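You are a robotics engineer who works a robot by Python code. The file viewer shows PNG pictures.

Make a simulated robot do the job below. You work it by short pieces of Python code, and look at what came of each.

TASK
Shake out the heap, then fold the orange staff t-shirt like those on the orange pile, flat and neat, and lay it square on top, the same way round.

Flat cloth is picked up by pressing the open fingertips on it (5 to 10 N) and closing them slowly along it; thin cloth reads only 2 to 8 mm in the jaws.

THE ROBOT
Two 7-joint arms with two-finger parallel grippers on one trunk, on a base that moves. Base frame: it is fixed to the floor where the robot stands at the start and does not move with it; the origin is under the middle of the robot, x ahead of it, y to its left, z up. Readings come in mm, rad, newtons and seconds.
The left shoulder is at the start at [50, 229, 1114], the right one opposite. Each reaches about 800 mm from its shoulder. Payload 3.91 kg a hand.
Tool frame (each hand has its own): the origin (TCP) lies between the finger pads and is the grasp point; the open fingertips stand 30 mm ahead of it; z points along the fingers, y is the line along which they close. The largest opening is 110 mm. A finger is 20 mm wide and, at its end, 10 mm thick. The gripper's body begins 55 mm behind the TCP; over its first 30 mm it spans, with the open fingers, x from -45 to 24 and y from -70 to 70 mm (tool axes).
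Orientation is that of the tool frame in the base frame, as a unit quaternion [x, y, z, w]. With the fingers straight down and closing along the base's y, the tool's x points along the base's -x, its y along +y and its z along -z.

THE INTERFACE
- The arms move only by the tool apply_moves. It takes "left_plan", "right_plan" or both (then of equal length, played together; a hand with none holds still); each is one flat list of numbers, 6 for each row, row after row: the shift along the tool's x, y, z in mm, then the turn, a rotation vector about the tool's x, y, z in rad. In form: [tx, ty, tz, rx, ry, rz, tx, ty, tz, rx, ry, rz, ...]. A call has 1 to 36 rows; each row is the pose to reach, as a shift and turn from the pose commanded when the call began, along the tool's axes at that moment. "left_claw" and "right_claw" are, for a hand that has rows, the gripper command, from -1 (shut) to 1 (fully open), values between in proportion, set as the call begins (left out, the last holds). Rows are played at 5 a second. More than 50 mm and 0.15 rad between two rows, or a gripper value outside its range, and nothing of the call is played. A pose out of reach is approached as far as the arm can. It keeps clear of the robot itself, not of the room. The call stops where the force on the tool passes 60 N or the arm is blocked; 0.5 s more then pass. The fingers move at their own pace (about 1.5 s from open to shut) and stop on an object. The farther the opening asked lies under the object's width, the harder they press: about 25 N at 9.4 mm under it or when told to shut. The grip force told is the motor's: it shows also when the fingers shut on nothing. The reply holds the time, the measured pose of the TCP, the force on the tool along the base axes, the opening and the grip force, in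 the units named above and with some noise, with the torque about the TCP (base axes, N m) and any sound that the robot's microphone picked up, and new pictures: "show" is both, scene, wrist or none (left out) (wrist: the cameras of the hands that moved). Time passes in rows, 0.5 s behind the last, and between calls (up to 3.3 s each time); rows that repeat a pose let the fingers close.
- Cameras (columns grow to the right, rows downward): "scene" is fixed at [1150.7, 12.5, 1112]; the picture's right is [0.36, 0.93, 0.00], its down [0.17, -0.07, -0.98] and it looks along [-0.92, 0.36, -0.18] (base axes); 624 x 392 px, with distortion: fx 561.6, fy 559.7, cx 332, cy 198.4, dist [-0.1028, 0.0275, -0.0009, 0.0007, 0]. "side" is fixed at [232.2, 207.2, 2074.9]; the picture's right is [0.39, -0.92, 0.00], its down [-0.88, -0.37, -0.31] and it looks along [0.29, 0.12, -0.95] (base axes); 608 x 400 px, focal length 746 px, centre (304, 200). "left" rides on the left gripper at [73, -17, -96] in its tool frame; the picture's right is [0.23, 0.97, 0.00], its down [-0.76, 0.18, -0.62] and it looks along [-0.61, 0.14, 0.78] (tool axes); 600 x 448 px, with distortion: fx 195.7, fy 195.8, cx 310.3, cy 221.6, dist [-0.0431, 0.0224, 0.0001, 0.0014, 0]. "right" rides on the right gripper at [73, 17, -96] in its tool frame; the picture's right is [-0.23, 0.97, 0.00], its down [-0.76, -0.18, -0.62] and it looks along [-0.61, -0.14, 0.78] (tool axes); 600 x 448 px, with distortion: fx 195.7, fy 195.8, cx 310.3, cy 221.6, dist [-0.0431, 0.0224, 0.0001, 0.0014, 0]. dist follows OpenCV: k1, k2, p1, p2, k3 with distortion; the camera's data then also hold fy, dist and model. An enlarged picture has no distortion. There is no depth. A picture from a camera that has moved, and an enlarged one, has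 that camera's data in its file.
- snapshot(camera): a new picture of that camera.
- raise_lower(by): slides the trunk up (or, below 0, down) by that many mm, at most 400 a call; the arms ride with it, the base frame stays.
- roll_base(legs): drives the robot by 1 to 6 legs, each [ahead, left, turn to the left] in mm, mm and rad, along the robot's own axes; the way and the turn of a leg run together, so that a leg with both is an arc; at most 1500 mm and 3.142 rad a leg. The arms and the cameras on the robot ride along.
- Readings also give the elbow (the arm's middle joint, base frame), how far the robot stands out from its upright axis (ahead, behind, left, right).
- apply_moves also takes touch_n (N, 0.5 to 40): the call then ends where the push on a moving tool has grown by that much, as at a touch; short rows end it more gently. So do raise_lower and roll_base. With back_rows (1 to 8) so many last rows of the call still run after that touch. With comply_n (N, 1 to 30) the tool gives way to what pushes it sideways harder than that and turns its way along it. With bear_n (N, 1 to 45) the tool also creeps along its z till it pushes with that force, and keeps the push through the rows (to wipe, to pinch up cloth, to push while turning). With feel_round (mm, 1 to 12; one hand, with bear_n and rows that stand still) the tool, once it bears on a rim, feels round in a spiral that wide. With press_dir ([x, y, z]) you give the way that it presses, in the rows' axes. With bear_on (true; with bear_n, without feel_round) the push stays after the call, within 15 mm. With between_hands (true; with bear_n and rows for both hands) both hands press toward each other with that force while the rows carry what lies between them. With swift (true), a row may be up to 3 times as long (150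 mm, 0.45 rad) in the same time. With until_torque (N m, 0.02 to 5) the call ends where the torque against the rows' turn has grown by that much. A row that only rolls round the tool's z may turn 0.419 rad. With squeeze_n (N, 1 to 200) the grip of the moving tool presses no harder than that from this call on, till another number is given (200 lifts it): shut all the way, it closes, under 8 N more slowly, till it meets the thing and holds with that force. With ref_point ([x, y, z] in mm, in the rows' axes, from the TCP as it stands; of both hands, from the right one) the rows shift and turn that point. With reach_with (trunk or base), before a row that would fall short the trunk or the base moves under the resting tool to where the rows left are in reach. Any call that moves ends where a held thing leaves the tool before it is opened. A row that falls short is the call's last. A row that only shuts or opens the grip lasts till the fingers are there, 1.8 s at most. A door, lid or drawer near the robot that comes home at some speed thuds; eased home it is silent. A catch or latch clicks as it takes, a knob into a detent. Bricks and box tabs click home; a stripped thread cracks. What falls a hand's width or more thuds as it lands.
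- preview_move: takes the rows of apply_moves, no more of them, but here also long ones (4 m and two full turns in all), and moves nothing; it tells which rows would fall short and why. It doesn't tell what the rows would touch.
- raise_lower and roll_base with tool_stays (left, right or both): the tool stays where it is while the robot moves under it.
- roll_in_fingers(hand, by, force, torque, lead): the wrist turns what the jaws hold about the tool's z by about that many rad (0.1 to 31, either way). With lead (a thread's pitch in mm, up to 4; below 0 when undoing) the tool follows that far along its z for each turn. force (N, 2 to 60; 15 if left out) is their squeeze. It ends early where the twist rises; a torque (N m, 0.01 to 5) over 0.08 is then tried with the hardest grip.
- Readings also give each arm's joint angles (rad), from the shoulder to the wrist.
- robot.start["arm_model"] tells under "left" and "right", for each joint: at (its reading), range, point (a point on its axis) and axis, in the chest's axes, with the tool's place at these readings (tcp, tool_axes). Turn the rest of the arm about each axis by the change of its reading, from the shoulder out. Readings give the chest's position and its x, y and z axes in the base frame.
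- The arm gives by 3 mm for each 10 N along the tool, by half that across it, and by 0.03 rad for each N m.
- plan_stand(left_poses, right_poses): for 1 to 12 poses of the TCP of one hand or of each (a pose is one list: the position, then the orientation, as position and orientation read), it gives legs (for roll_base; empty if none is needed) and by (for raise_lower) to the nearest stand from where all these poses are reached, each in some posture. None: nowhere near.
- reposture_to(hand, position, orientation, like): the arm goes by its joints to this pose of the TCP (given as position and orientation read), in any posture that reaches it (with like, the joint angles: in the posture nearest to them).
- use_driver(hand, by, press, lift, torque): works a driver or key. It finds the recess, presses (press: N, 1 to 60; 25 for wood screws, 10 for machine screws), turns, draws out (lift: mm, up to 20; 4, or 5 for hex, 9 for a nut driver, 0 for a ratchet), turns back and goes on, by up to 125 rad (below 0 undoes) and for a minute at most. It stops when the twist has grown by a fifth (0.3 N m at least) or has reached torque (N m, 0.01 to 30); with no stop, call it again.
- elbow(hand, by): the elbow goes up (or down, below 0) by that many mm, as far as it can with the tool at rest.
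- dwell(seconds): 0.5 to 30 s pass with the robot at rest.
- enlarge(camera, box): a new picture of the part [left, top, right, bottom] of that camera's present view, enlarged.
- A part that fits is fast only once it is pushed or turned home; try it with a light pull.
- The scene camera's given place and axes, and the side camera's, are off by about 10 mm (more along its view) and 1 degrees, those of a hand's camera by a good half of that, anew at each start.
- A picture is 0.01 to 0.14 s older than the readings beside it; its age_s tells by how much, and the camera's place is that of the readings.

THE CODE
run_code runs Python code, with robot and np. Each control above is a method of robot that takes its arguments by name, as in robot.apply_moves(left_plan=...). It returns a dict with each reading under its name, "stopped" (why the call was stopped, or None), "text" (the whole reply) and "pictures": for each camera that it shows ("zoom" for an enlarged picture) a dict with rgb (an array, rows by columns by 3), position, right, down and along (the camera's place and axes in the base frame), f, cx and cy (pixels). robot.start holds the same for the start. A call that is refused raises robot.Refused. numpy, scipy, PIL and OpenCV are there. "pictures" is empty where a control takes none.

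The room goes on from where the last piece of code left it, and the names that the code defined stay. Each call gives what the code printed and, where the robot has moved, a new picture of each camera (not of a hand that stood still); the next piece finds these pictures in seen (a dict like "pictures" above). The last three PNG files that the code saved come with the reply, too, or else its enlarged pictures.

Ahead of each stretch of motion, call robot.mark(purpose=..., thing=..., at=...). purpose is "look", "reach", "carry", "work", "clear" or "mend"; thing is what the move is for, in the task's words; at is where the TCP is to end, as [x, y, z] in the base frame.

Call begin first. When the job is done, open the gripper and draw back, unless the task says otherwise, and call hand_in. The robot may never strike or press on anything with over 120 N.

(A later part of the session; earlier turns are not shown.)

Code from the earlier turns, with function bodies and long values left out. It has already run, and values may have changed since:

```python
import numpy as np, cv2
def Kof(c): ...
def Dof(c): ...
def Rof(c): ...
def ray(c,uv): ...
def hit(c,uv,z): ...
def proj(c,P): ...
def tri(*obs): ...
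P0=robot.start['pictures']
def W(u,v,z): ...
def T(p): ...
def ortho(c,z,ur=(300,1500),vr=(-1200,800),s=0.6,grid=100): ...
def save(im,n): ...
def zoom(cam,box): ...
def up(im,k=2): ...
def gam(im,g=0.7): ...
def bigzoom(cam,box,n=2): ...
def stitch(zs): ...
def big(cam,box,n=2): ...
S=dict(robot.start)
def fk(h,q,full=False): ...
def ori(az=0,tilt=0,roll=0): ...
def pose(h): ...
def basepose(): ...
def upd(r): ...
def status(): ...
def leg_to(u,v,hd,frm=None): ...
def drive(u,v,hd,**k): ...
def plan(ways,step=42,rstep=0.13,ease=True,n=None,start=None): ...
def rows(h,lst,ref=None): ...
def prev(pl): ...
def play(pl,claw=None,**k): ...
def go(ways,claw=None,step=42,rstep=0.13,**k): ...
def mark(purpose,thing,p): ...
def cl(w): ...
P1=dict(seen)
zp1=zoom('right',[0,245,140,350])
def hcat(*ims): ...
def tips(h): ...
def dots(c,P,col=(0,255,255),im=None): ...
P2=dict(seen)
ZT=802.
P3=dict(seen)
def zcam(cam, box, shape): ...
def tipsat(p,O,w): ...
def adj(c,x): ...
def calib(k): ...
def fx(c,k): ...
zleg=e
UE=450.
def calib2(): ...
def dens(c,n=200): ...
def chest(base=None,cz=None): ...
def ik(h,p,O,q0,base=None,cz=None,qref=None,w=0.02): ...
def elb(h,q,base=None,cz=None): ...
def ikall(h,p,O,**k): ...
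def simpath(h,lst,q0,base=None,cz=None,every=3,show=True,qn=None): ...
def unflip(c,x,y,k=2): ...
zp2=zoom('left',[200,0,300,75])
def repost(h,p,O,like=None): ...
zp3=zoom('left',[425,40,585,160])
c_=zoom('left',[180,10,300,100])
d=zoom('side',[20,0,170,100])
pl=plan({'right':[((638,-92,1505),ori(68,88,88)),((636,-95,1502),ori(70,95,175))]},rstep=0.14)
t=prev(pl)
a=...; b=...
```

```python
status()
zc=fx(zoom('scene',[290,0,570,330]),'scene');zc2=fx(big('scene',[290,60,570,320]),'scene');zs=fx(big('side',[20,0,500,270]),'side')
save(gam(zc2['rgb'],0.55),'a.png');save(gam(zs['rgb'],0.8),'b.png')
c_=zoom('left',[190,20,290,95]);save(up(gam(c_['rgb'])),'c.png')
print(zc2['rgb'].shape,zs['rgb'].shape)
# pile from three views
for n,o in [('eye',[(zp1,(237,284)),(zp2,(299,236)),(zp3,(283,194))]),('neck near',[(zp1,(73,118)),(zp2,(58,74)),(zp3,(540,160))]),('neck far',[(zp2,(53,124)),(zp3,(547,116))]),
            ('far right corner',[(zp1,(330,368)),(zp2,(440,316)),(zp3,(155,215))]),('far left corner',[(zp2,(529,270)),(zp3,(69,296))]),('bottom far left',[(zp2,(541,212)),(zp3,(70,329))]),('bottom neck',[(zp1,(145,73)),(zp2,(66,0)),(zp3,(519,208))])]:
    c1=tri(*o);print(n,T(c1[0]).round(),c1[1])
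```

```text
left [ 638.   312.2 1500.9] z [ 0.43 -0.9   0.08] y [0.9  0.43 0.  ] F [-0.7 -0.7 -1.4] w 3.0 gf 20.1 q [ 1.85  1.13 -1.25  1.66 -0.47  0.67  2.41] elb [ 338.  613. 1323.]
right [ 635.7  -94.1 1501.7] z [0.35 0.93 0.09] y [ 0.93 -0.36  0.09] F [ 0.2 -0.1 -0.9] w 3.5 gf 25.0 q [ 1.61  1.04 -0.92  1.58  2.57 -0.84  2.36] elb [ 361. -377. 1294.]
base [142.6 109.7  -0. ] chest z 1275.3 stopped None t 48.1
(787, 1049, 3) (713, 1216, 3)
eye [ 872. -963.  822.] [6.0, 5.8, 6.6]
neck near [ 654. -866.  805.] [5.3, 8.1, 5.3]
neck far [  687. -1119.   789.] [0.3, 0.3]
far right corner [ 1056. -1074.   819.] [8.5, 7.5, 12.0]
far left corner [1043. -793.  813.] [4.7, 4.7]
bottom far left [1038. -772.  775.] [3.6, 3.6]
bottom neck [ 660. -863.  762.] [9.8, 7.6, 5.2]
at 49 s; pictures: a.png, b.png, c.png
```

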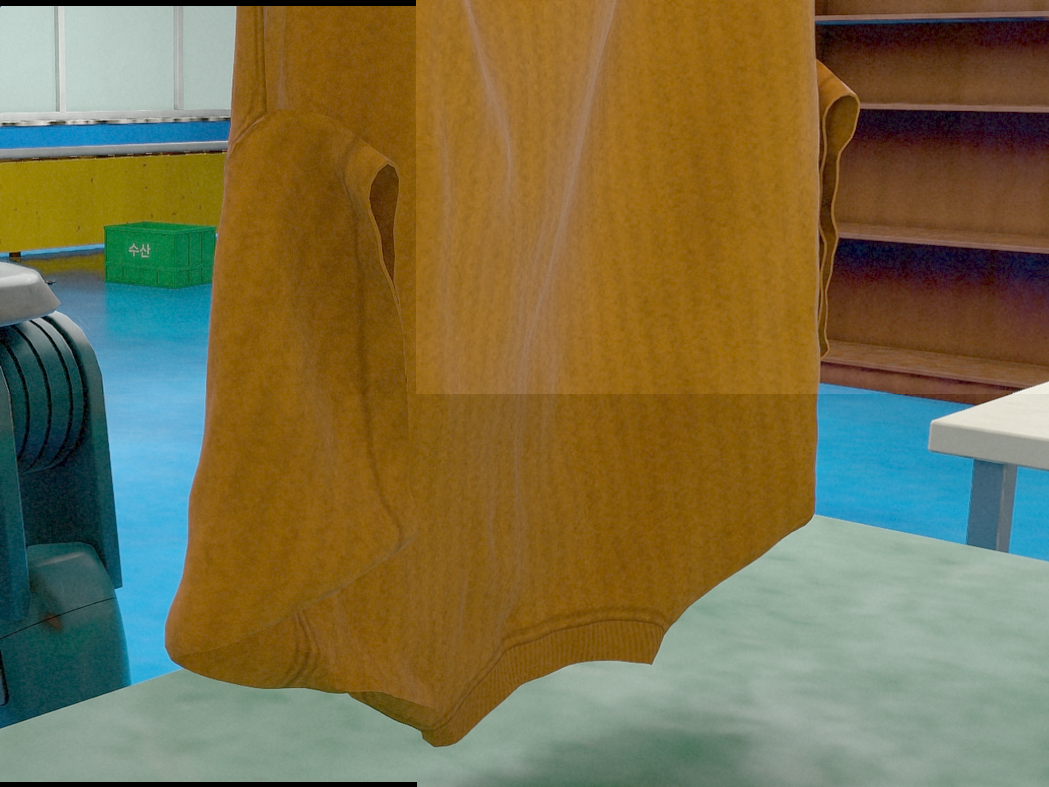

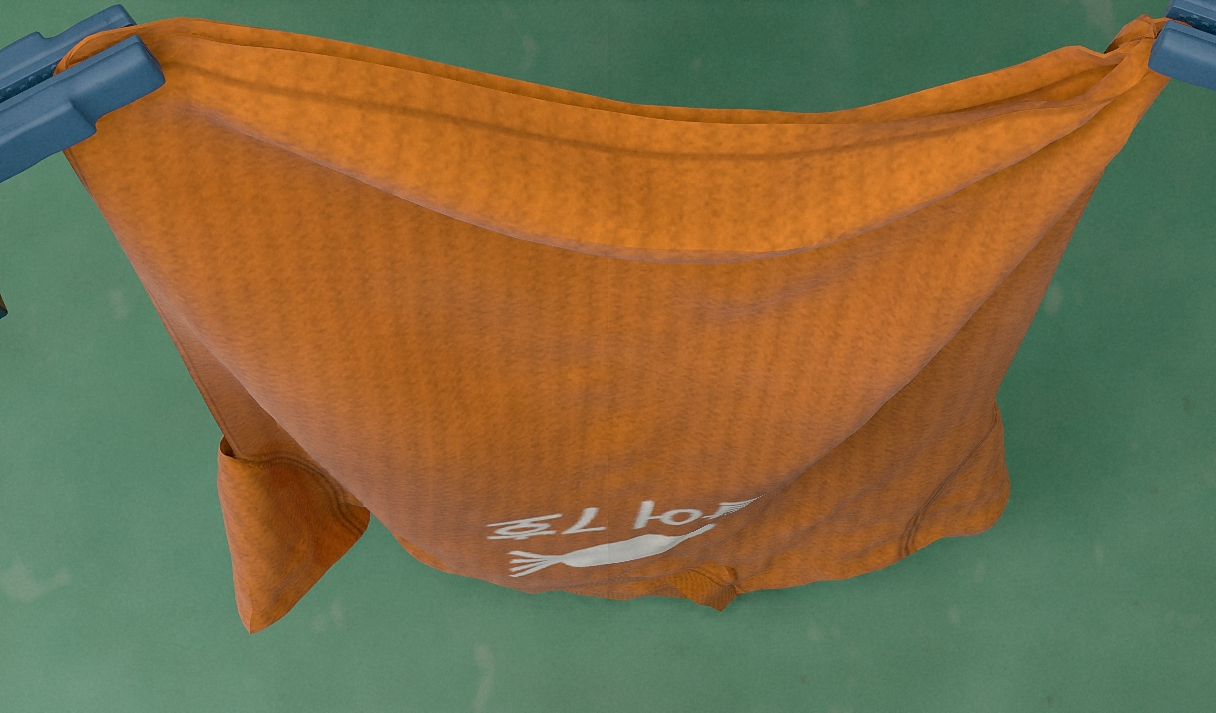

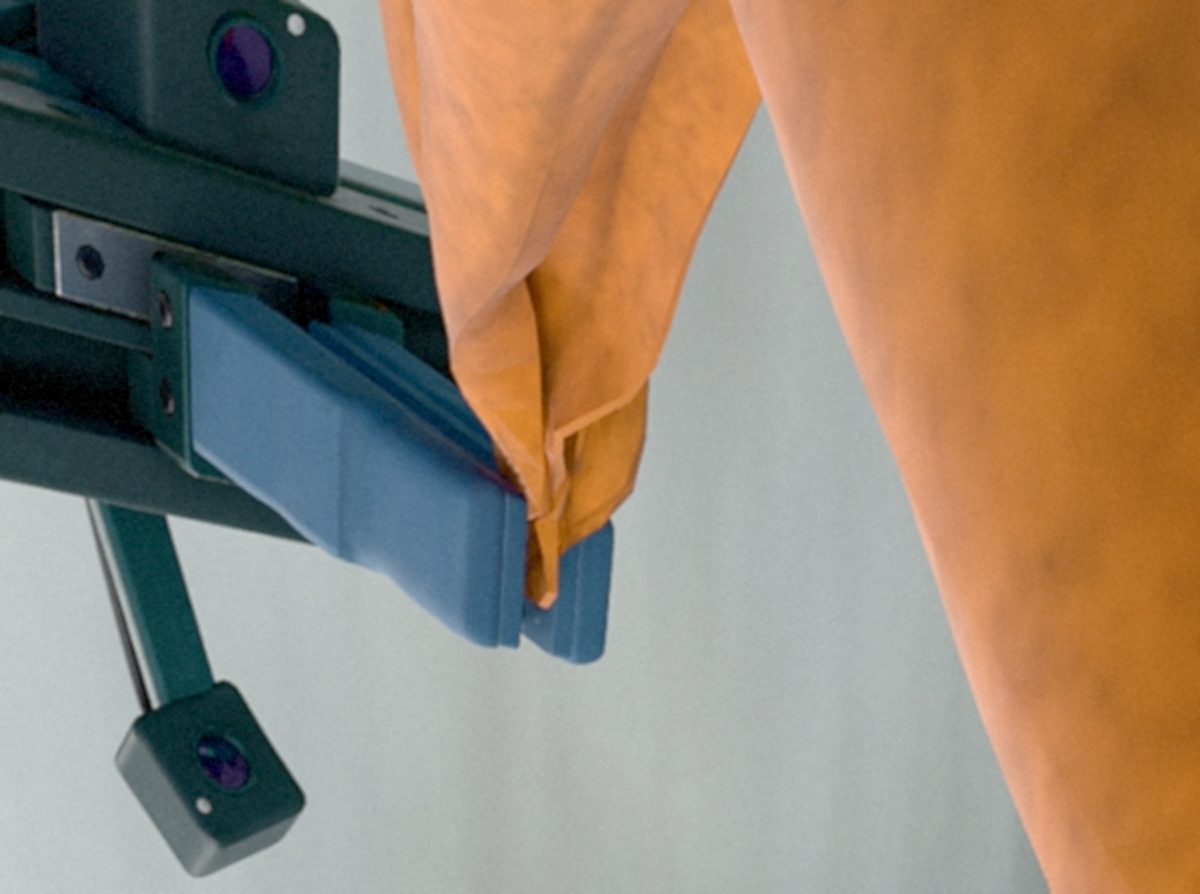

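```python
for n,p,q in [('neck R',(722,610),(437,745)),('sleeve R low',(1005,515),(168,650))]:
    c1=tri((zs,p),(zc2,q));print(n,T(c1[0]).round(),c1[1])
pL,OL=pose('left');pR,OR=pose('right')
print('gap',np.linalg.norm(pL+15*OL[:,2]-pR-22*OR[:,2]))
mark('work','shake out the t-shirt',(640,322,1500))
dl=np.array([0,11,0.]);seq=[(0.5,0,0),(1,0,0),(1,10,45),(1,30,-25),(1,-20,50),(1,25,-30),(1,-10,35),(1,0,0),(1,0,0)]
pl={'left':[(pL+dl*s+np.array([du,0,dz]),OL) for s,du,dz in seq],'right':[(pR-dl*s+np.array([du,0,dz+3*s]),OR) for s,du,dz in seq]}
r=play(pl,swift=True);status()
```

```text
neck R [631.  90. 819.] [4.1, 4.1]
sleeve R low [663. -94. 916.] [3.3, 3.3]
gap 372.34664979397354
left [ 636.   322.2 1501.3] z [ 0.42 -0.9   0.09] y [0.9  0.43 0.  ] F [-0.8 -0.8 -1.3] w 3.0 gf 20.0 q [ 1.84  1.14 -1.23  1.65 -0.46  0.7   2.4 ] elb [ 336.  615. 1319.]
right [ 634.8 -105.9 1505.4] z [0.35 0.93 0.09] y [ 0.93 -0.36  0.08] F [ 0.1  0.  -0.8] w 3.5 gf 24.9 q [ 1.57  1.03 -0.84  1.55  2.53 -0.9   2.39] elb [ 365. -375. 1288.]
base [142.6 109.7  -0. ] chest z 1274.3 stopped None t 51.9
at 52 s; pictures: scene, right, left, side
```

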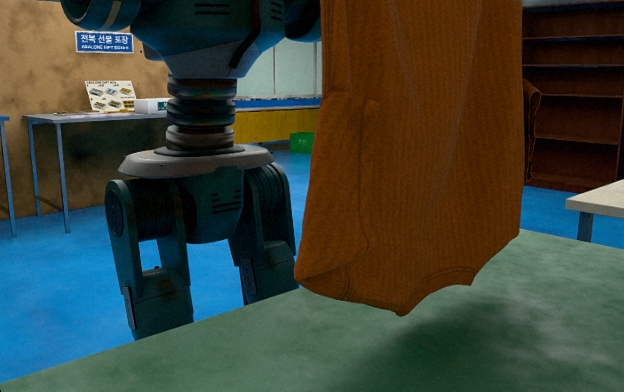

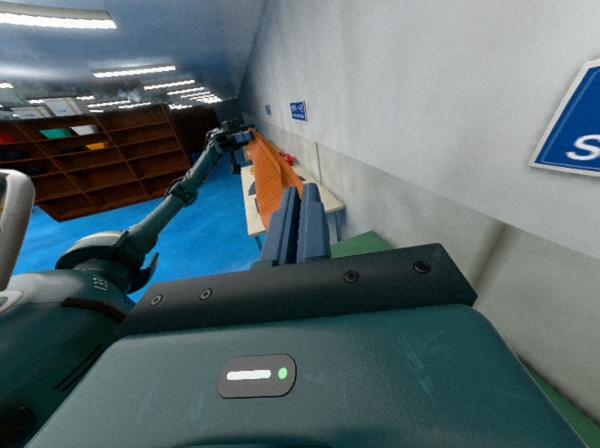

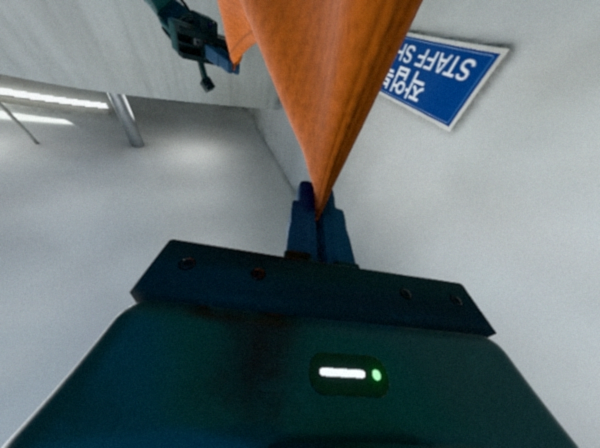

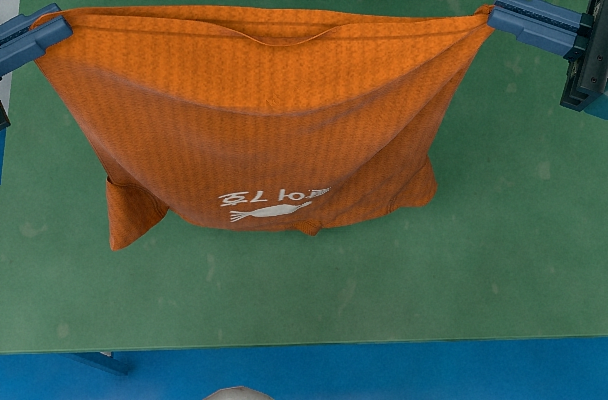

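```python
def tocur(p,O,base,cz):
    c,Rc=chest(base,cz);c0,R0=chest()
    return c0+R0@Rc.T@(np.array(p,float)-c),R0@Rc.T@O
def prevseq(seq):
    # seq: list of (base,cz,{hand:(p,O)})
    pl={h:[tocur(*s[2][h],s[0],s[1]) for s in seq] for h in seq[0][2]}
    return prev(pl)
GP={'left':np.array([0,0,15.]),'right':np.array([-5,0,24.])}
def at(h,g,O): return (np.array(g,float)-O@GP[h],O)
def both(gl,Ol,gr,Or): return {'left':at('left',gl,Ol),'right':at('right',gr,Or)}
print('gap now',np.linalg.norm(pose('left')[0]+pose('left')[1]@GP['left']-pose('right')[0]-pose('right')[1]@GP['right']))
B1=(150,150,45);B2=(175,-170,30);C1=1274;C2=1130
uL,uR=522,912
seq=[(B1,C1,both((430,590,1535),ori(-15,90,0),(785,430,1535),ori(95,85,160))),
     (B1,C1,both((uL,520,1530),ori(-5,90,0),(uR,520,1530),ori(75,80,140))),
     (B1,C1,both((uL,350,1370),ori(-20,85,10),(uR,350,1370),ori(70,70,110))),
     (B1,C1,both((uL,170,1210),ori(-35,80,25),(uR,170,1210),ori(60,60,70))),
     (B2,C2,both((uL,170,1210),ori(-35,80,25),(uR,170,1210),ori(60,60,70))),
     (B2,C2,both((uL,0,1020),ori(-35,70,45),(uR,0,1020),ori(50,50,20))),
     (B2,C2,both((uL,-200,840),ori(-40,58,70),(uR,-200,825),ori(30,35,-45)))]
print(prevseq(seq))
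qq={h:np.array(S[h+'_joint angles']) for h in('left','right')};last={h:tocur(*pose(h),basepose(),S['chest position'][2]) for h in qq}
for b,cz,d in seq:
    for h in d:
        tgt=tocur(*d[h],b,cz);l=plan({h:[tgt]},start={h:last[h]})[h];qq[h],w=simpath(h,l,qq[h],show=False);last[h]=tgt
        c_,Rc_=chest(b,cz);pts=fk(h,qq[h],True)[2]
        print(h[0],d[h][0].round(),qq[h].round(2),round(w,1),'elb',pts[3].round(),'wr',pts[5].round())
```

```text
gap now 391.92089520296497
right hand would fall short: row 2, 3, 5, 7 (row 2: the arm is stretched; short by 76.0 mm and 0.244 rad; another posture of the arm reaches the last pose; with reach_with the robot looks for a place from which the rows are in reach)
l [ 416.  594. 1535.] [ 2.17  0.94 -1.52  1.64 -0.68  0.54  2.73] 0.0 elb [214. 468. 113.] wr [407. 291. 261.]
r [ 785.  406. 1542.] [ 1.87  0.69 -0.95  0.87  2.07 -1.1   2.18] 0.0 elb [ 285. -414.   84.] wr [ 509. -413.  284.]
l [ 507.  521. 1530.] [ 2.65  0.55 -2.17  1.69 -0.44  0.02  2.88] 0.0 elb [189. 376. 236.] wr [393. 156. 256.]
r [ 903.  499. 1538.] [ 2.01  0.27 -1.01  0.13  1.83 -0.85  1.68] 40.5 elb [ 320. -296.  137.] wr [ 582. -360.  270.]
l [ 508.  355. 1371.] [ 2.4   0.43 -2.01  2.11 -0.14 -0.37  2.26] 0.0 elb [251. 341. 209.] wr [318.  63. 114.]
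r [ 900.  331. 1380.] [ 1.63  0.98 -1.04  1.11  1.74 -0.95  1.53] 30.5 elb [ 235. -477.   22.] wr [ 497. -478.  171.]
l [ 510.  178. 1213.] [ 2.03 -0.07 -1.96  2.09 -0.25 -0.68  1.85] 0.0 elb [329. 190. 130.] wr [242. -50. -28.]
r [ 897.  154. 1221.] [ 1.25  1.55 -1.11  1.52  1.95 -0.72  0.77] 0.0 elb [  76. -539.    1.] wr [ 372. -568.   42.]
l [ 510.  178. 1213.] [ 2.28  1.15 -2.02  2.   -0.31  0.42  1.77] 0.0 elb [164. 505.  86.] wr [385. 304. 116.]
r [ 897.  154. 1221.] [ 1.84 -0.05 -1.06  0.13  1.49 -0.88  0.8 ] 13.4 elb [ 345. -195.   90.] wr [ 631. -163.  177.]
l [ 510.    8. 1025.] [ 2.13  0.62 -2.33  2.36 -0.42 -0.44  1.46] 0.0 elb [278. 397. 127.] wr [304. 148. -40.]
r [ 897.  -15. 1032.] [ 1.46  0.69 -1.3   1.25  1.24 -0.88  0.59] 5.5 elb [ 301. -411.  -22.] wr [ 566. -277.   24.]
l [ 512. -192.  848.] [ 1.68 -0.21 -2.29  1.99 -0.09 -0.82  0.85] 0.0 elb [350. 150.  19.] wr [ 226.  -36. -181.]
r [ 899. -211.  843.] [ 1.24  1.02 -1.5   1.38  1.14 -0.77 -0.27] 0.0 elb [ 219. -483.  -57.] wr [ 498. -398. -132.]
at 54 s; pictures: scene, side
```

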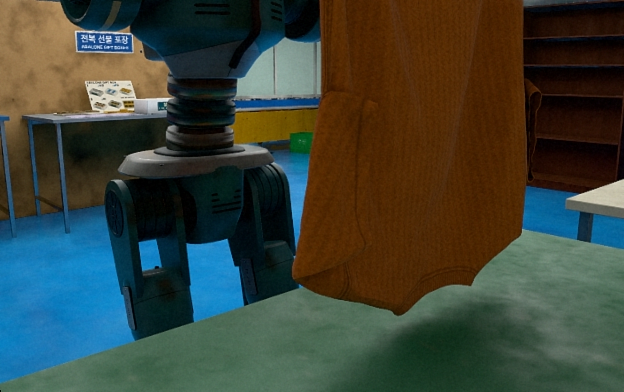

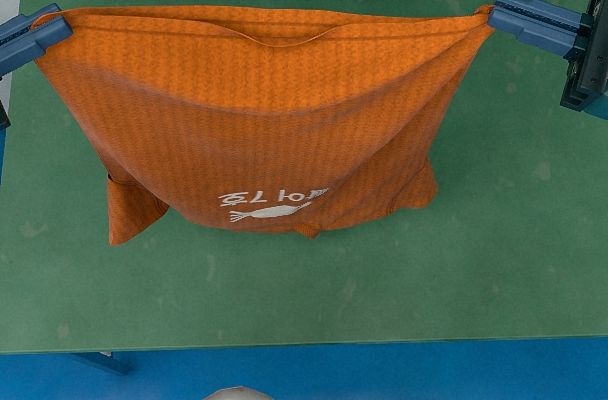

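```python
def hitv(c,uv,v):
    d=T(ray(c,uv));o=T(c['position']);return (o+d*((v-o[1])/d[:,1])[:,None])
cl_=fx(zleg,'scene');c1_=fx(P1['scene'],'scene');c0_=fx(P0['scene'],'scene')
print('1274 right hip disc',hitv(cl_,[(148,145)],110-175).round(), 'right thigh outer front',hitv(cl_,[(190,200),(198,295),(190,360)],110-175).round())
print('1274 left thigh outer front',hitv(cl_,[(447,90),(466,215),(470,272)],110+175).round(),'inner',hitv(cl_,[(283,270),(286,330)],110-65).round())
print('pelvis front',hitv(cl_,[(345,70),(345,150)],110).round())
print('1114 hip disc',hitv(c1_,[(105,268)],110-175).round(),'right outer front',hitv(c1_,[(122,285),(136,325)],110-175).round(),'left outer',hitv(c1_,[(266,226),(291,288)],110+175).round())
print('chest front',hitv(c1_,[(248,125),(240,155)],110).round())
print(tri((c0_,(43,262)),(adj(c0_,np.zeros(6)),(43,263))) if 0 else '')
for z in(900,950,1000):print(z,T(hit(fx(P3['side'],'side'),[(240,387)],z)).round())
a=zoom('scene',[90,130,330,350])
im=cv2.resize(gam(P1['scene']['rgb'][170:360,70:330],0.6),None,fx=3,fy=3,interpolation=cv2.INTER_CUBIC);save(im,'a.png')
```

```text
1274 right hip disc [[148. -65. 894.]] right thigh outer front [[230. -65. 855.]
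 [231. -65. 764.]
 [203. -65. 689.]]
1274 left thigh outer front [[179. 285. 908.]
 [210. 285. 759.]
 [215. 285. 689.]] inner [[195.  45. 750.]
 [194.  45. 683.]]
pelvis front [[228. 110. 956.]
 [221. 110. 871.]]
1114 hip disc [[ 83. -65. 780.]] right outer front [[152. -65. 766.]
 [194. -65. 705.]] left outer [[111. 285. 801.]
 [189. 285. 679.]]
chest front [[ 296.  110. 1036.]
 [ 271.  110.  985.]]

900 [377. 195. 900.]
950 [374. 191. 950.]
1000 [ 370.  187. 1000.]
at 54 s; pictures: a.png
```

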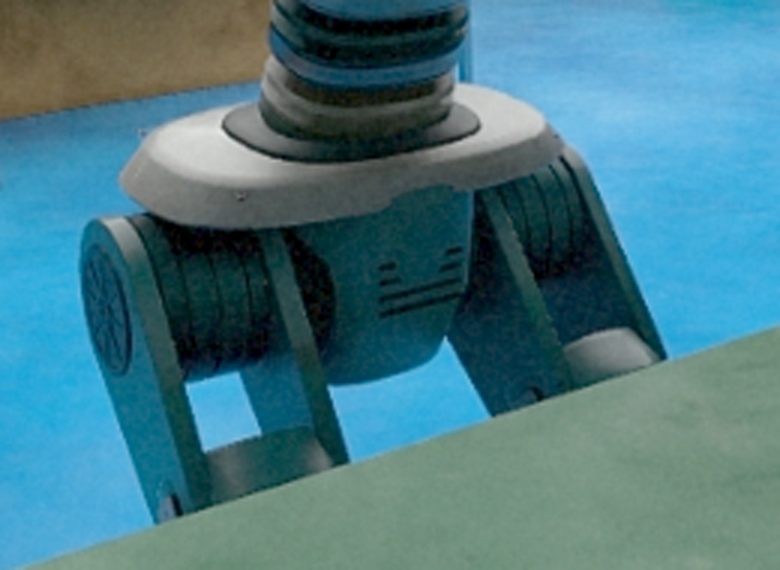

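```python
print('far edge',T(hit(P1['left'],[(0,292),(60,293),(115,295)],ZT)).round().tolist(),T(hit(P1['right'],[(560,268),(500,290),(85,328)],ZT)).round().tolist())
print('far edge2',T(hit(P2['right'],[(0,240),(75,259),(145,282)],ZT)).round().tolist())
def chain(rows_uz,u0,z0,L=665,N=27,mu=0.5,drag=0.3,tau=0.1,delay=0.15,Tend=None,lg=16):
    ds=L/(N-1);x=np.c_[np.full(N,u0,float),z0-ds*np.arange(N)];v=np.zeros((N,2));dt=0.002
    P=np.vstack([[u0,z0],rows_uz]);tt=np.arange(len(P))*0.2;h=P[0].astype(float).copy();out=[]
    kb=9810*lg**3/ds**4
    for k in range(int(((Tend or tt[-1]+0.8))/dt)):
        t=k*dt;tg=np.array([np.interp(t-delay,tt,P[:,i]) for i in(0,1)]);h+=(tg-h)*dt/tau
        c2=x[:-2]-2*x[1:-1]+x[2:];f=np.zeros_like(x);f[:-2]-=c2;f[1:-1]+=2*c2;f[2:]-=c2
        v+=dt*(kb*f);v[:,1]-=9810*dt;v*=1-drag*dt
        xn=x+v*dt;xn[0]=h
        for it in range(2):
            d=np.diff(xn,axis=0);l=np.linalg.norm(d,axis=1);n=d/l[:,None];w=np.ones(N);w[0]=0
            A=np.diag(w[:-1]+w[1:]);o=-(n[:-1]*n[1:]).sum(1);A+=np.diag(o,1)+np.diag(o,-1)
            lam=np.linalg.solve(A+1e-6*np.eye(N-1),l-ds);xn[:-1]+=w[:-1,None]*n*lam[:,None];xn[1:]-=n*lam[:,None]
            pen=np.where(xn[:,0]>UE,np.maximum(ZT+3-xn[:,1],0),0);pen[0]=0;xn[:,1]+=pen
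            dx=xn[:,0]-x[:,0];xn[:,0]-=np.sign(dx)*np.minimum(np.abs(dx),mu*pen)
        v=(xn-x)/dt;x=xn
        if k%50==0: out.append(x.copy())
    return np.array(out)
def drawchain(o):
    im=np.full((420,560,3),255,np.uint8);f=lambda p:(int((p[0]-250)*0.5),int((1600-p[1])*0.5))
    cv2.line(im,f((UE,ZT)),f((1190,ZT)),(0,150,0),2)
    for i,x in enumerate(o): cv2.polylines(im,[np.array([f(p) for p in x])],False,(int(255*i/len(o)),60,255-int(255*i/len(o))),1)
    return im
ims=[]
trajs=[[(690,1515),(790,1530),(880,1510),(905,1430),(880,1320),(810,1200),(720,1090),(630,1000),(550,930),(490,885),(445,860)],
       [(600,1515),(580,1520),(660,1530),(790,1530),(890,1490),(905,1390),(860,1270),(780,1160),(690,1060),(610,980),(540,920),(485,880),(445,860)]]
for tr in trajs:
    for dr in(0.2,1.5):
        o=chain(np.array(tr),640,1503,drag=dr);print('tip max',o[:,-1,0].max().round(),'end',o[-1,-1].round());ims.append(drawchain(o))
save(np.vstack([hcat(*ims[:2]),hcat(*ims[2:])]),'a.png')
```

```text
far edge [[1210.0, -431.0, 802.0], [1196.0, -270.0, 802.0], [1174.0, -89.0, 802.0]] [[1006.0, 830.0, 802.0], [1109.0, 704.0, 802.0], [1035.0, -1044.0, 802.0]]
far edge2 [[1194.0, 73.0, 802.0], [1184.0, 154.0, 802.0], [1176.0, 299.0, 802.0]]
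tip max 955.0 end [840. 805.]
tip max 863.0 end [790. 805.]
tip max 981.0 end [842. 805.]
tip max 844.0 end [738. 805.]
at 54 s; pictures: a.png
```

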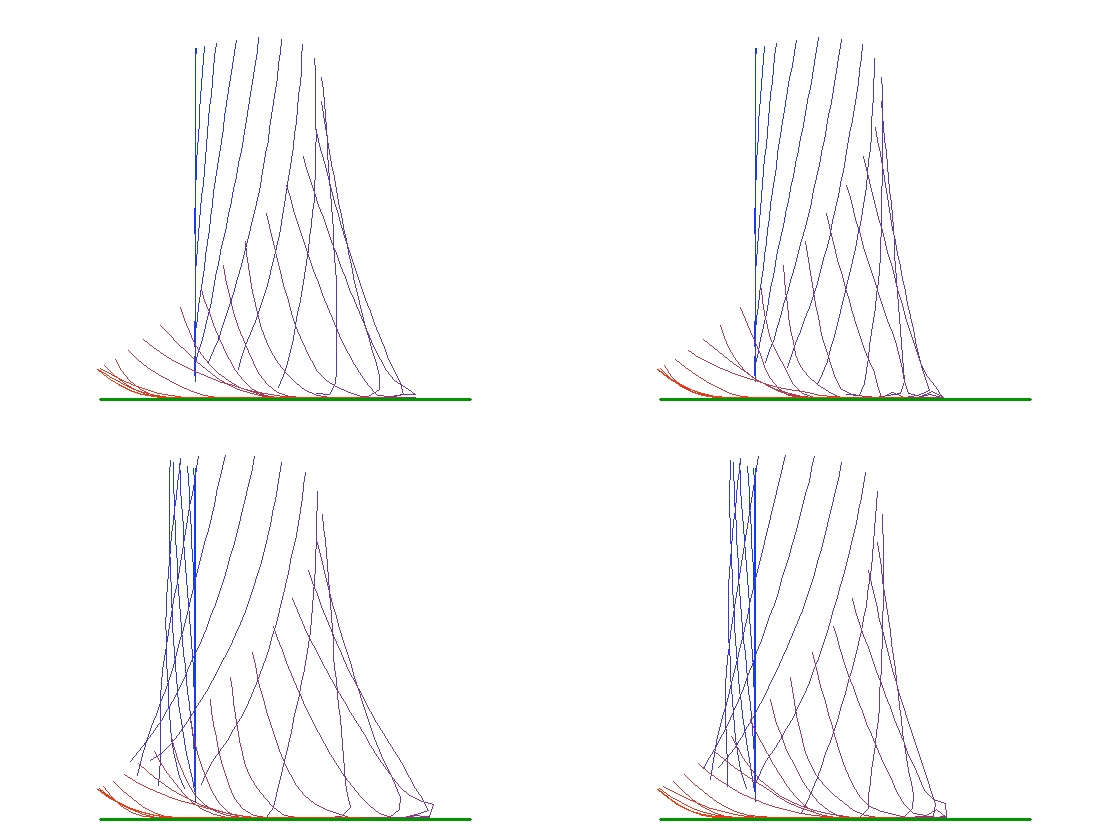

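```python
def traj(n1,hold,umax=965,ztop=1535,u0=640,z0=1503,back=40):
    tr=[]
    for i in range(1,n1+1):
        s=i/n1;s=0.5*s+0.5*(3*s*s-2*s**3);tr.append((u0+(umax-u0)*s,z0+(ztop-z0)*min(1,1.5*i/n1)))
    for i in range(hold): tr.append((umax-back*(i+1)/hold*0.5,ztop-10*(i+1)))
    ub,zb=tr[-1]
    tr+=[(ub-back,zb-95),(ub-back-65,zb-215),(790,1185),(710,1085),(630,1000),(560,935),(500,890),(460,865),(440,855)]
    return np.array(tr)
ims=[]
for n1,hold in[(3,1),(3,2),(4,1),(4,2)]:
    tr=traj(n1,hold);res=[];row=[]
    for dr in(0.2,1.0,2.0):
        o=chain(tr,640,1503,drag=dr);k=np.argmax(o[:,-1,1]<ZT+5)
        res.append((dr,'max',int(o[:,-1,0].max()),'touch',int(o[k,-1,0]),round(k*0.1,1),'end',int(o[-1,-1,0])));row.append(drawchain(o)[::2,::2])
    print(n1,hold,res,np.linalg.norm(np.diff(tr,axis=0),axis=1).max().round());ims.append(hcat(*row))
save(np.vstack(ims),'a.png')
```

```text
3 1 [(0.2, 'max', 1278, 'touch', 1213, np.float64(1.4), 'end', 1056), (1.0, 'max', 1208, 'touch', 1186, np.float64(1.4), 'end', 1092), (2.0, 'max', 1145, 'touch', 1145, np.float64(1.3), 'end', 1094)] 136.0
3 2 [(0.2, 'max', 1269, 'touch', 1063, np.float64(1.7), 'end', 1028), (1.0, 'max', 1208, 'touch', 1105, np.float64(1.6), 'end', 1084), (2.0, 'max', 1143, 'touch', 1115, np.float64(1.4), 'end', 1092)] 136.0
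4 1 [(0.2, 'max', 1215, 'touch', 1137, np.float64(1.6), 'end', 1042), (1.0, 'max', 1161, 'touch', 1157, np.float64(1.5), 'end', 1093), (2.0, 'max', 1122, 'touch', 1119, np.float64(1.6), 'end', 1092)] 136.0
4 2 [(0.2, 'max', 1202, 'touch', 1096, np.float64(1.6), 'end', 1008), (1.0, 'max', 1152, 'touch', 1094, np.float64(1.6), 'end', 1059), (2.0, 'max', 1102, 'touch', 1057, np.float64(1.7), 'end', 990)] 136.0
at 54 s; pictures: a.png
```

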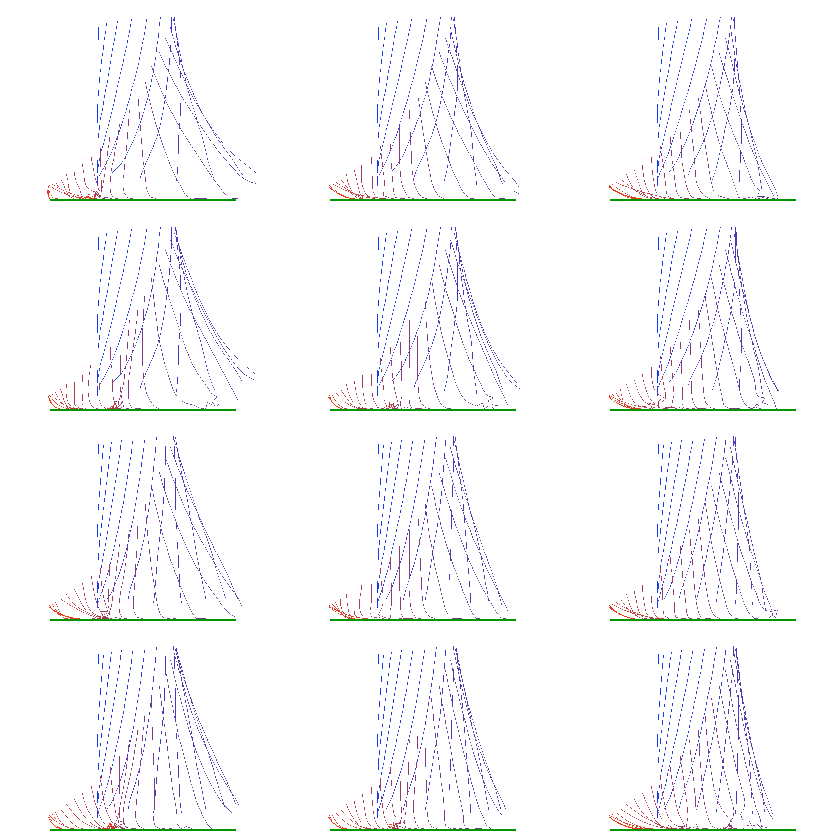

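```python
def laypath(u0,z0):
    tr=[(u0+70,z0+14),(u0+185,1530),(925,1535),(965,1532),(950,1510),(915,1420),(875,1320),(835,1262),(797,1215),(760,1172),(724,1131),(688,1092),(652,1054),(616,1018),(581,984),(548,953),(520,928),(503,912)]
    return np.array(tr,float)
tr=laypath(642,1503);row=[]
for dr in(0.2,1.0,2.0):
    o=chain(tr,642,1503,drag=dr);k=np.argmax(o[:,-1,1]<ZT+5);print(dr,'max',int(o[:,-1,0].max()),'touch',int(o[k,-1,0]),round(k*0.1,1),'end',int(o[-1,-1,0]));row.append(drawchain(o))
save(hcat(*row),'a.png')
VC=111.
def layrows(tr):
    n=len(tr);out={'left':[],'right':[]}
    for i,(u,z) in enumerate(tr):
        f=lambda a:np.interp(i,[-1,3,6,n-1],a)
        Ol=ori(f([-65,-50,-55,-72]),f([95,98,92,72]),f([0,0,12,62]));Or=ori(f([70,48,52,70]),f([95,100,94,75]),f([175,175,165,115]))
        out['left'].append(at('left',(u,VC+197,z),Ol));out['right'].append(at('right',(u,VC-197,z+4),Or))
    return out
lp=layrows(tr);B=(280,110,0)
for h in lp: print(h,(pose(h)[0]+pose(h)[1]@GP[h]).round())
endp=both((440,VC+197,850),ori(-75,65,70),(440,VC-197,845),ori(75,65,105))
seq=[(B,1274,{h:pose(h) for h in lp})]+[(B,1274,{h:lp[h][i] for h in lp}) for i in range(len(tr))]+[(B,1274,endp)]
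print(prevseq(seq))
```

```text
0.2 max 1234 touch 1122 1.6 end 990
1.0 max 1170 touch 1127 1.6 end 1059
2.0 max 1137 touch 1111 1.4 end 1119
left [ 642.  309. 1503.]
right [ 644.  -83. 1503.]
every row is in reach
at 54 s; pictures: scene, side, a.png
```

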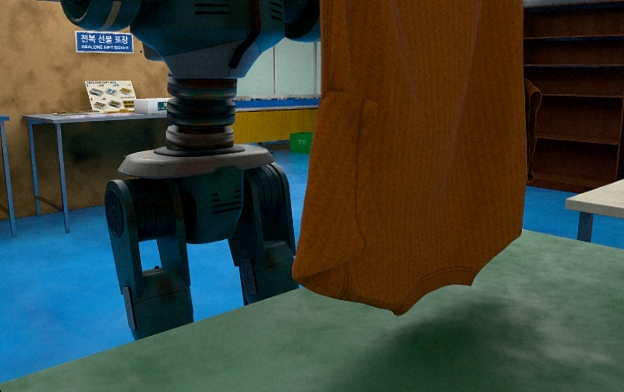

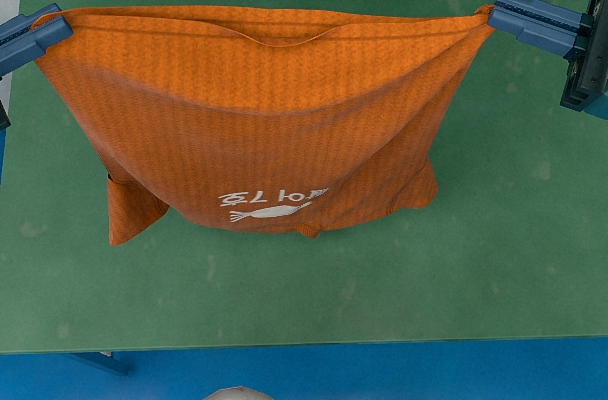

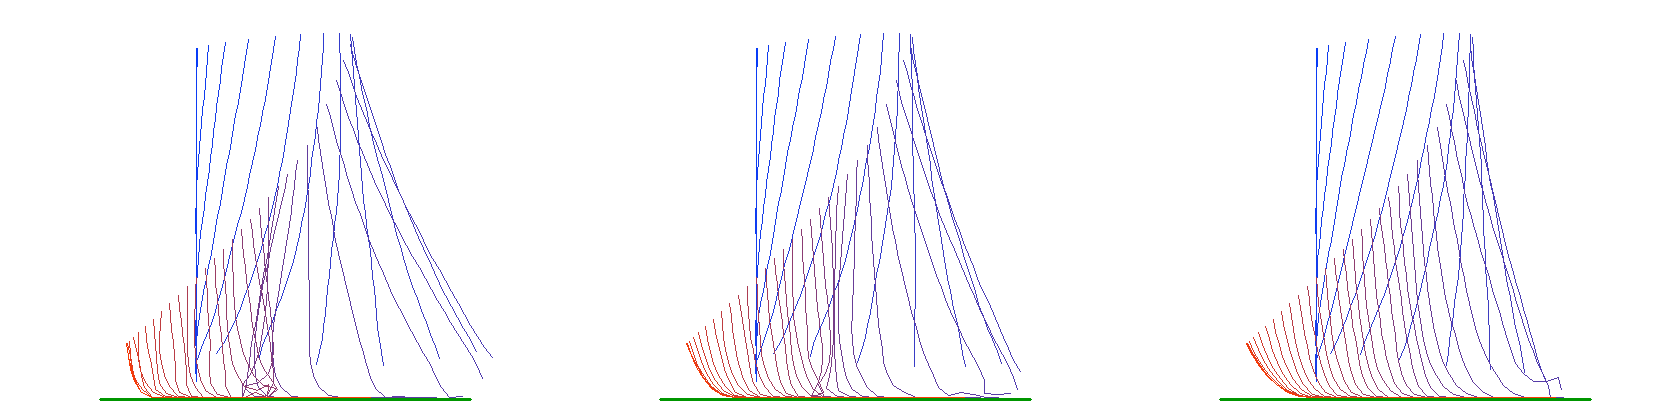

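```python
tail=lambda u,z:[(u+(440-u)*s,850+(z-850)*(1-s)**1.35) for s in np.linspace(0,1,9)[1:]]
C={'a':[(712,1517),(827,1530),(925,1535),(965,1530),(955,1480),(930,1350),(885,1225),(825,1125)],
   'b':[(712,1517),(827,1530),(925,1535),(965,1530),(955,1500),(930,1375),(885,1245),(820,1130)],
   'c':[(742,1520),(865,1533),(950,1535),(965,1520),(945,1410),(905,1280),(850,1160),(790,1085)],
   'd':[(742,1520),(865,1533),(950,1535),(960,1525),(935,1440),(890,1310),(830,1190),(770,1100)]}
ims=[]
for k,head in C.items():
    tr=np.array(head+tail(*head[-1]),float);row=[];res=[]
    for dr in(0.2,1.0,2.0):
        o=chain(tr,642,1503,drag=dr,mu=0.45);j=np.argmax(o[:,-1,1]<ZT+5);res.append((int(o[:,-1,0].max()),int(o[j,-1,0]),round(float(j*0.1),1),int(o[-1,-1,0]),int(np.diff(o[j:,:,0],axis=1).min())));row.append(cv2.resize(drawchain(o),None,fx=.6,fy=.6,interpolation=cv2.INTER_AREA))
    print(k,res);ims.append(hcat(*row))
save(np.vstack(ims),'a.png')
```

```text
a [(1243, 1229, 1.5, 1092, -25), (1186, 1180, 1.4, 1094, -19), (1086, 1058, 1.4, 940, -25)]
b [(1241, 1227, 1.4, 1090, -25), (1186, 1186, 1.5, 1094, -4), (1104, 1100, 1.5, 991, -25)]
c [(1263, 1263, 1.3, 1094, -17), (1208, 1208, 1.4, 1092, -2), (1182, 1181, 1.4, 1095, -12)]
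d [(1254, 1234, 1.4, 1095, -25), (1196, 1196, 1.3, 1094, -4), (1123, 1123, 1.4, 1043, -25)]
at 54 s; pictures: a.png
```

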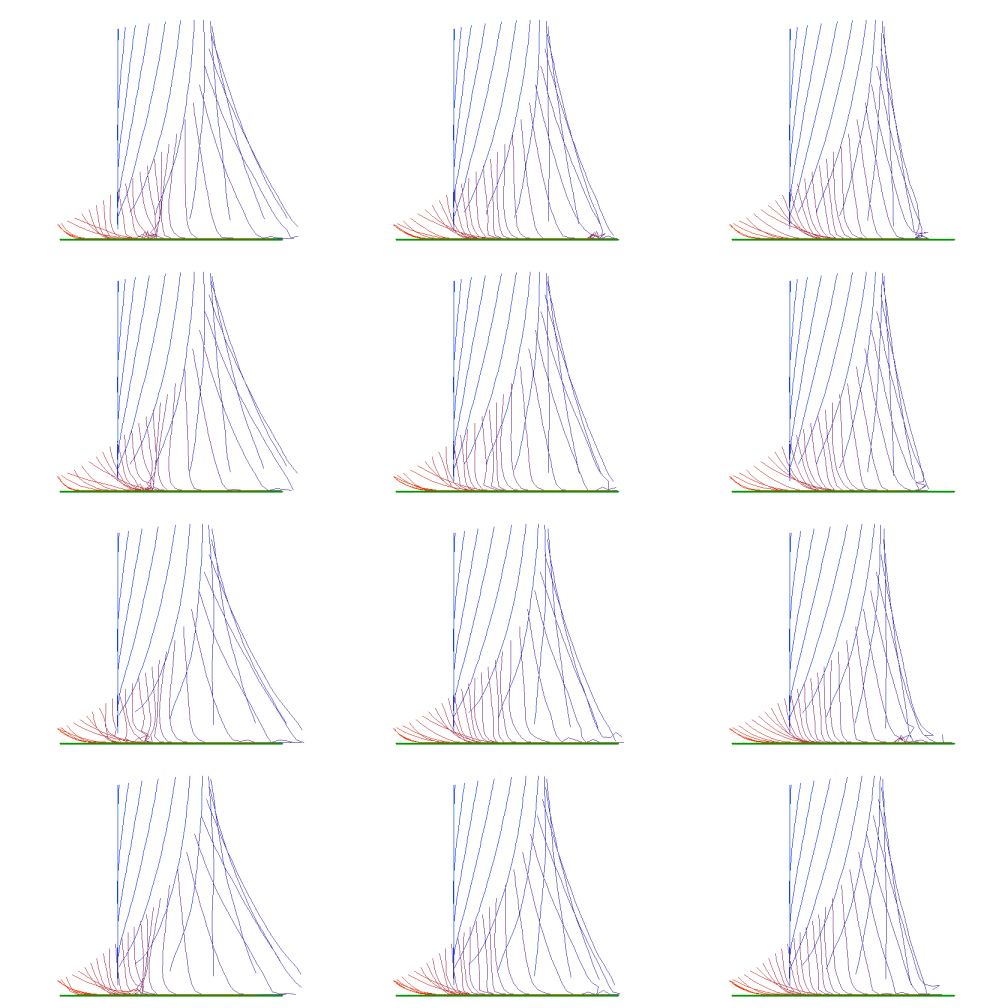

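```python
mark('work','lay the t-shirt out face down on the table',(500,320,895))
r=drive(278,111,0,tool_stays='both');status();print(r['text'][-250:])
```

```text
left [ 638.8  323.8 1501.1] z [ 0.43 -0.9   0.09] y [0.9  0.43 0.  ] F [-0.6 -1.1 -1.4] w 3.0 gf 19.6 q [ 1.95  1.47 -1.17  2.08 -0.49  0.63  2.67] elb [ 376.  648. 1300.]
right [ 638.7 -104.3 1505.3] z [0.34 0.94 0.09] y [ 0.93 -0.35  0.08] F [ 0.1  0.  -0.9] w 3.5 gf 25.3 q [ 1.49  1.4  -0.69  2.    2.68 -0.76  2.54] elb [ 400. -419. 1284.]
base [2.824e+02 1.133e+02 1.000e-01] chest z 1274.2 stopped None t 57.5
nk travel left (down, up): [-494.0, 9.0]
robot x, y, heading: [210.4, 219.9, 0.427]
stands out: [390.0, 300.0, 600.0, 600.0]
chest position: [210.6, 220.1, 1274.2]
chest axes: [[0.9105, 0.4135, -0.0002], [-0.4135, 0.9105, 0.0], [0.0002, 0.0001, 1.0]]
at 58 s; pictures: scene, side
```

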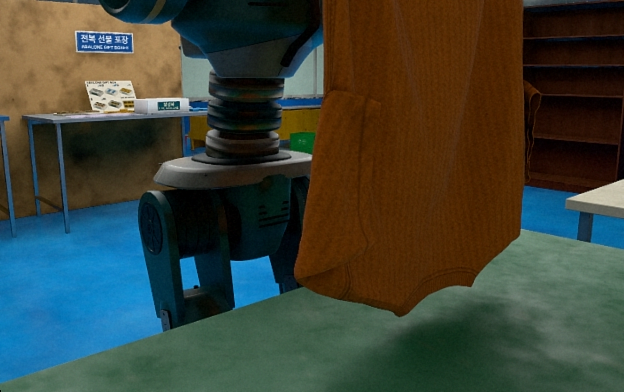

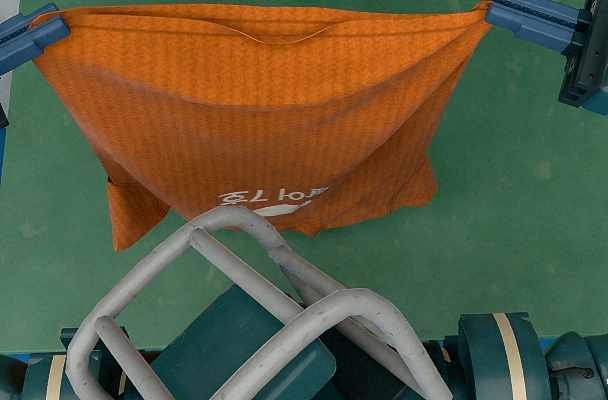

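```python
VC=114.
head=[(741,1520),(856,1533),(938,1535),(953,1520),(934,1410),(896,1280),(843,1160),(786,1085)]
tr=np.array(head+[(738,1042),(692,1003),(647,968),(603,938),(562,912),(527,894),(505,885)],float)
lp=layrows(tr)
for h in lp:
    P_=np.array([pose(h)[0]]+[p for p,O in lp[h]]);print(h,np.linalg.norm(np.diff(P_,axis=0),axis=1).round())
t=prev(lp);print(t)
if 'every row' in t:
    t0=S['clock'];r=play(lp,swift=True);status();print(S['clock']-t0)
```

```text
left [ 97. 115.  81.  21. 111. 135. 131.  93.  64.  60.  56.  52.  48.  39.
  23.]
right [ 94. 114.  80.  20. 111. 135. 130.  93.  64.  60.  56.  53.  48.  39.
  23.]
every row is in reach
left [501.4 325.  889.1] z [ 0.29 -0.91 -0.31] y [ 0.53 -0.11  0.84] F [-0.7 -1.  -0.5] w 3.0 gf 20.0 q [-0.67  1.1  -0.32  1.94 -0.52  0.66 -0.23] elb [ 257.  616. 1149.]
right [ 494.8 -102.8  897.1] z [ 0.33  0.91 -0.26] y [0.48 0.07 0.87] F [ 0.2  0.1 -0.3] w 3.5 gf 24.8 q [-0.81  0.73  0.05  1.94  2.19 -0.95  0.02] elb [ 180. -323. 1101.]
base [2.826e+02 1.134e+02 1.000e-01] chest z 1274.7 stopped None t 62.8
5.299999999999997
at 63 s; pictures: scene, right, left, side
```

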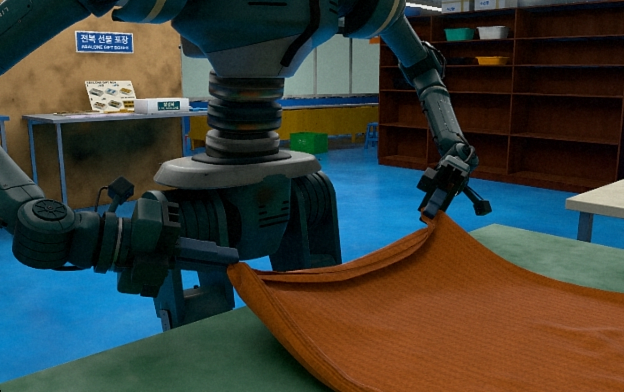

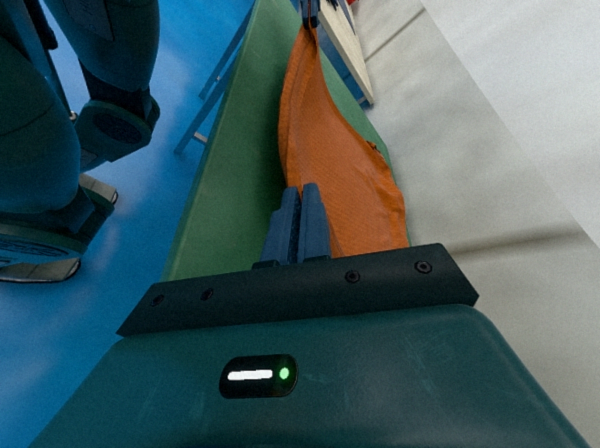

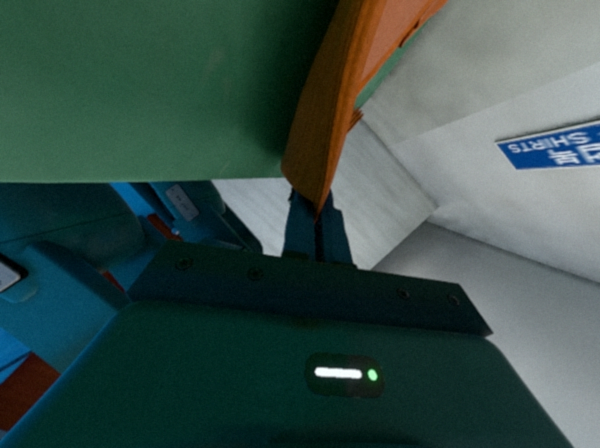

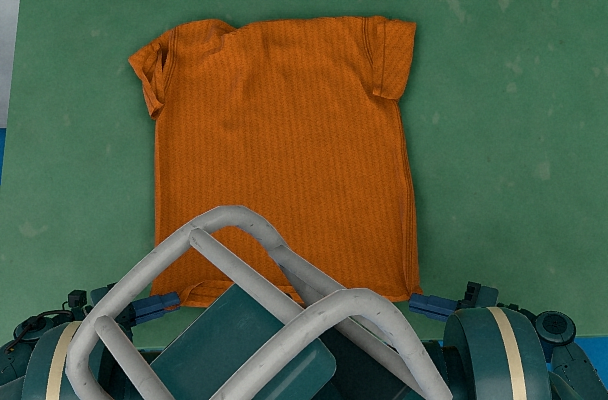

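```python
print(r['text'][-300:])
zs=fx(big('side',[110,0,440,160]),'side');save(gam(zs['rgb'],0.75),'a.png')
sd=fx(seen['side'],'side');save(ortho(sd,ZT+5,ur=(400,1160),vr=(-300,520),s=1.2,grid=50),'b.png')
zr=zoom('right',[310,90,450,270]);zl=zoom('left',[340,0,470,130]);save(hcat(gam(zr['rgb']),gam(zl['rgb'])),'c.png')
```

```text
a turn about the tool's z of: [3.491, -3.142]
trunk travel left (down, up): [-494.0, 9.0]
robot x, y, heading: [210.5, 220.0, 0.427]
stands out: [300.0, 300.0, 570.0, 500.0]
chest position: [210.6, 220.1, 1274.7]
chest axes: [[0.9105, 0.4135, -0.0002], [-0.4135, 0.9105, 0.0], [0.0002, 0.0001, 1.0]]
at 63 s; pictures: a.png, b.png, c.png
```

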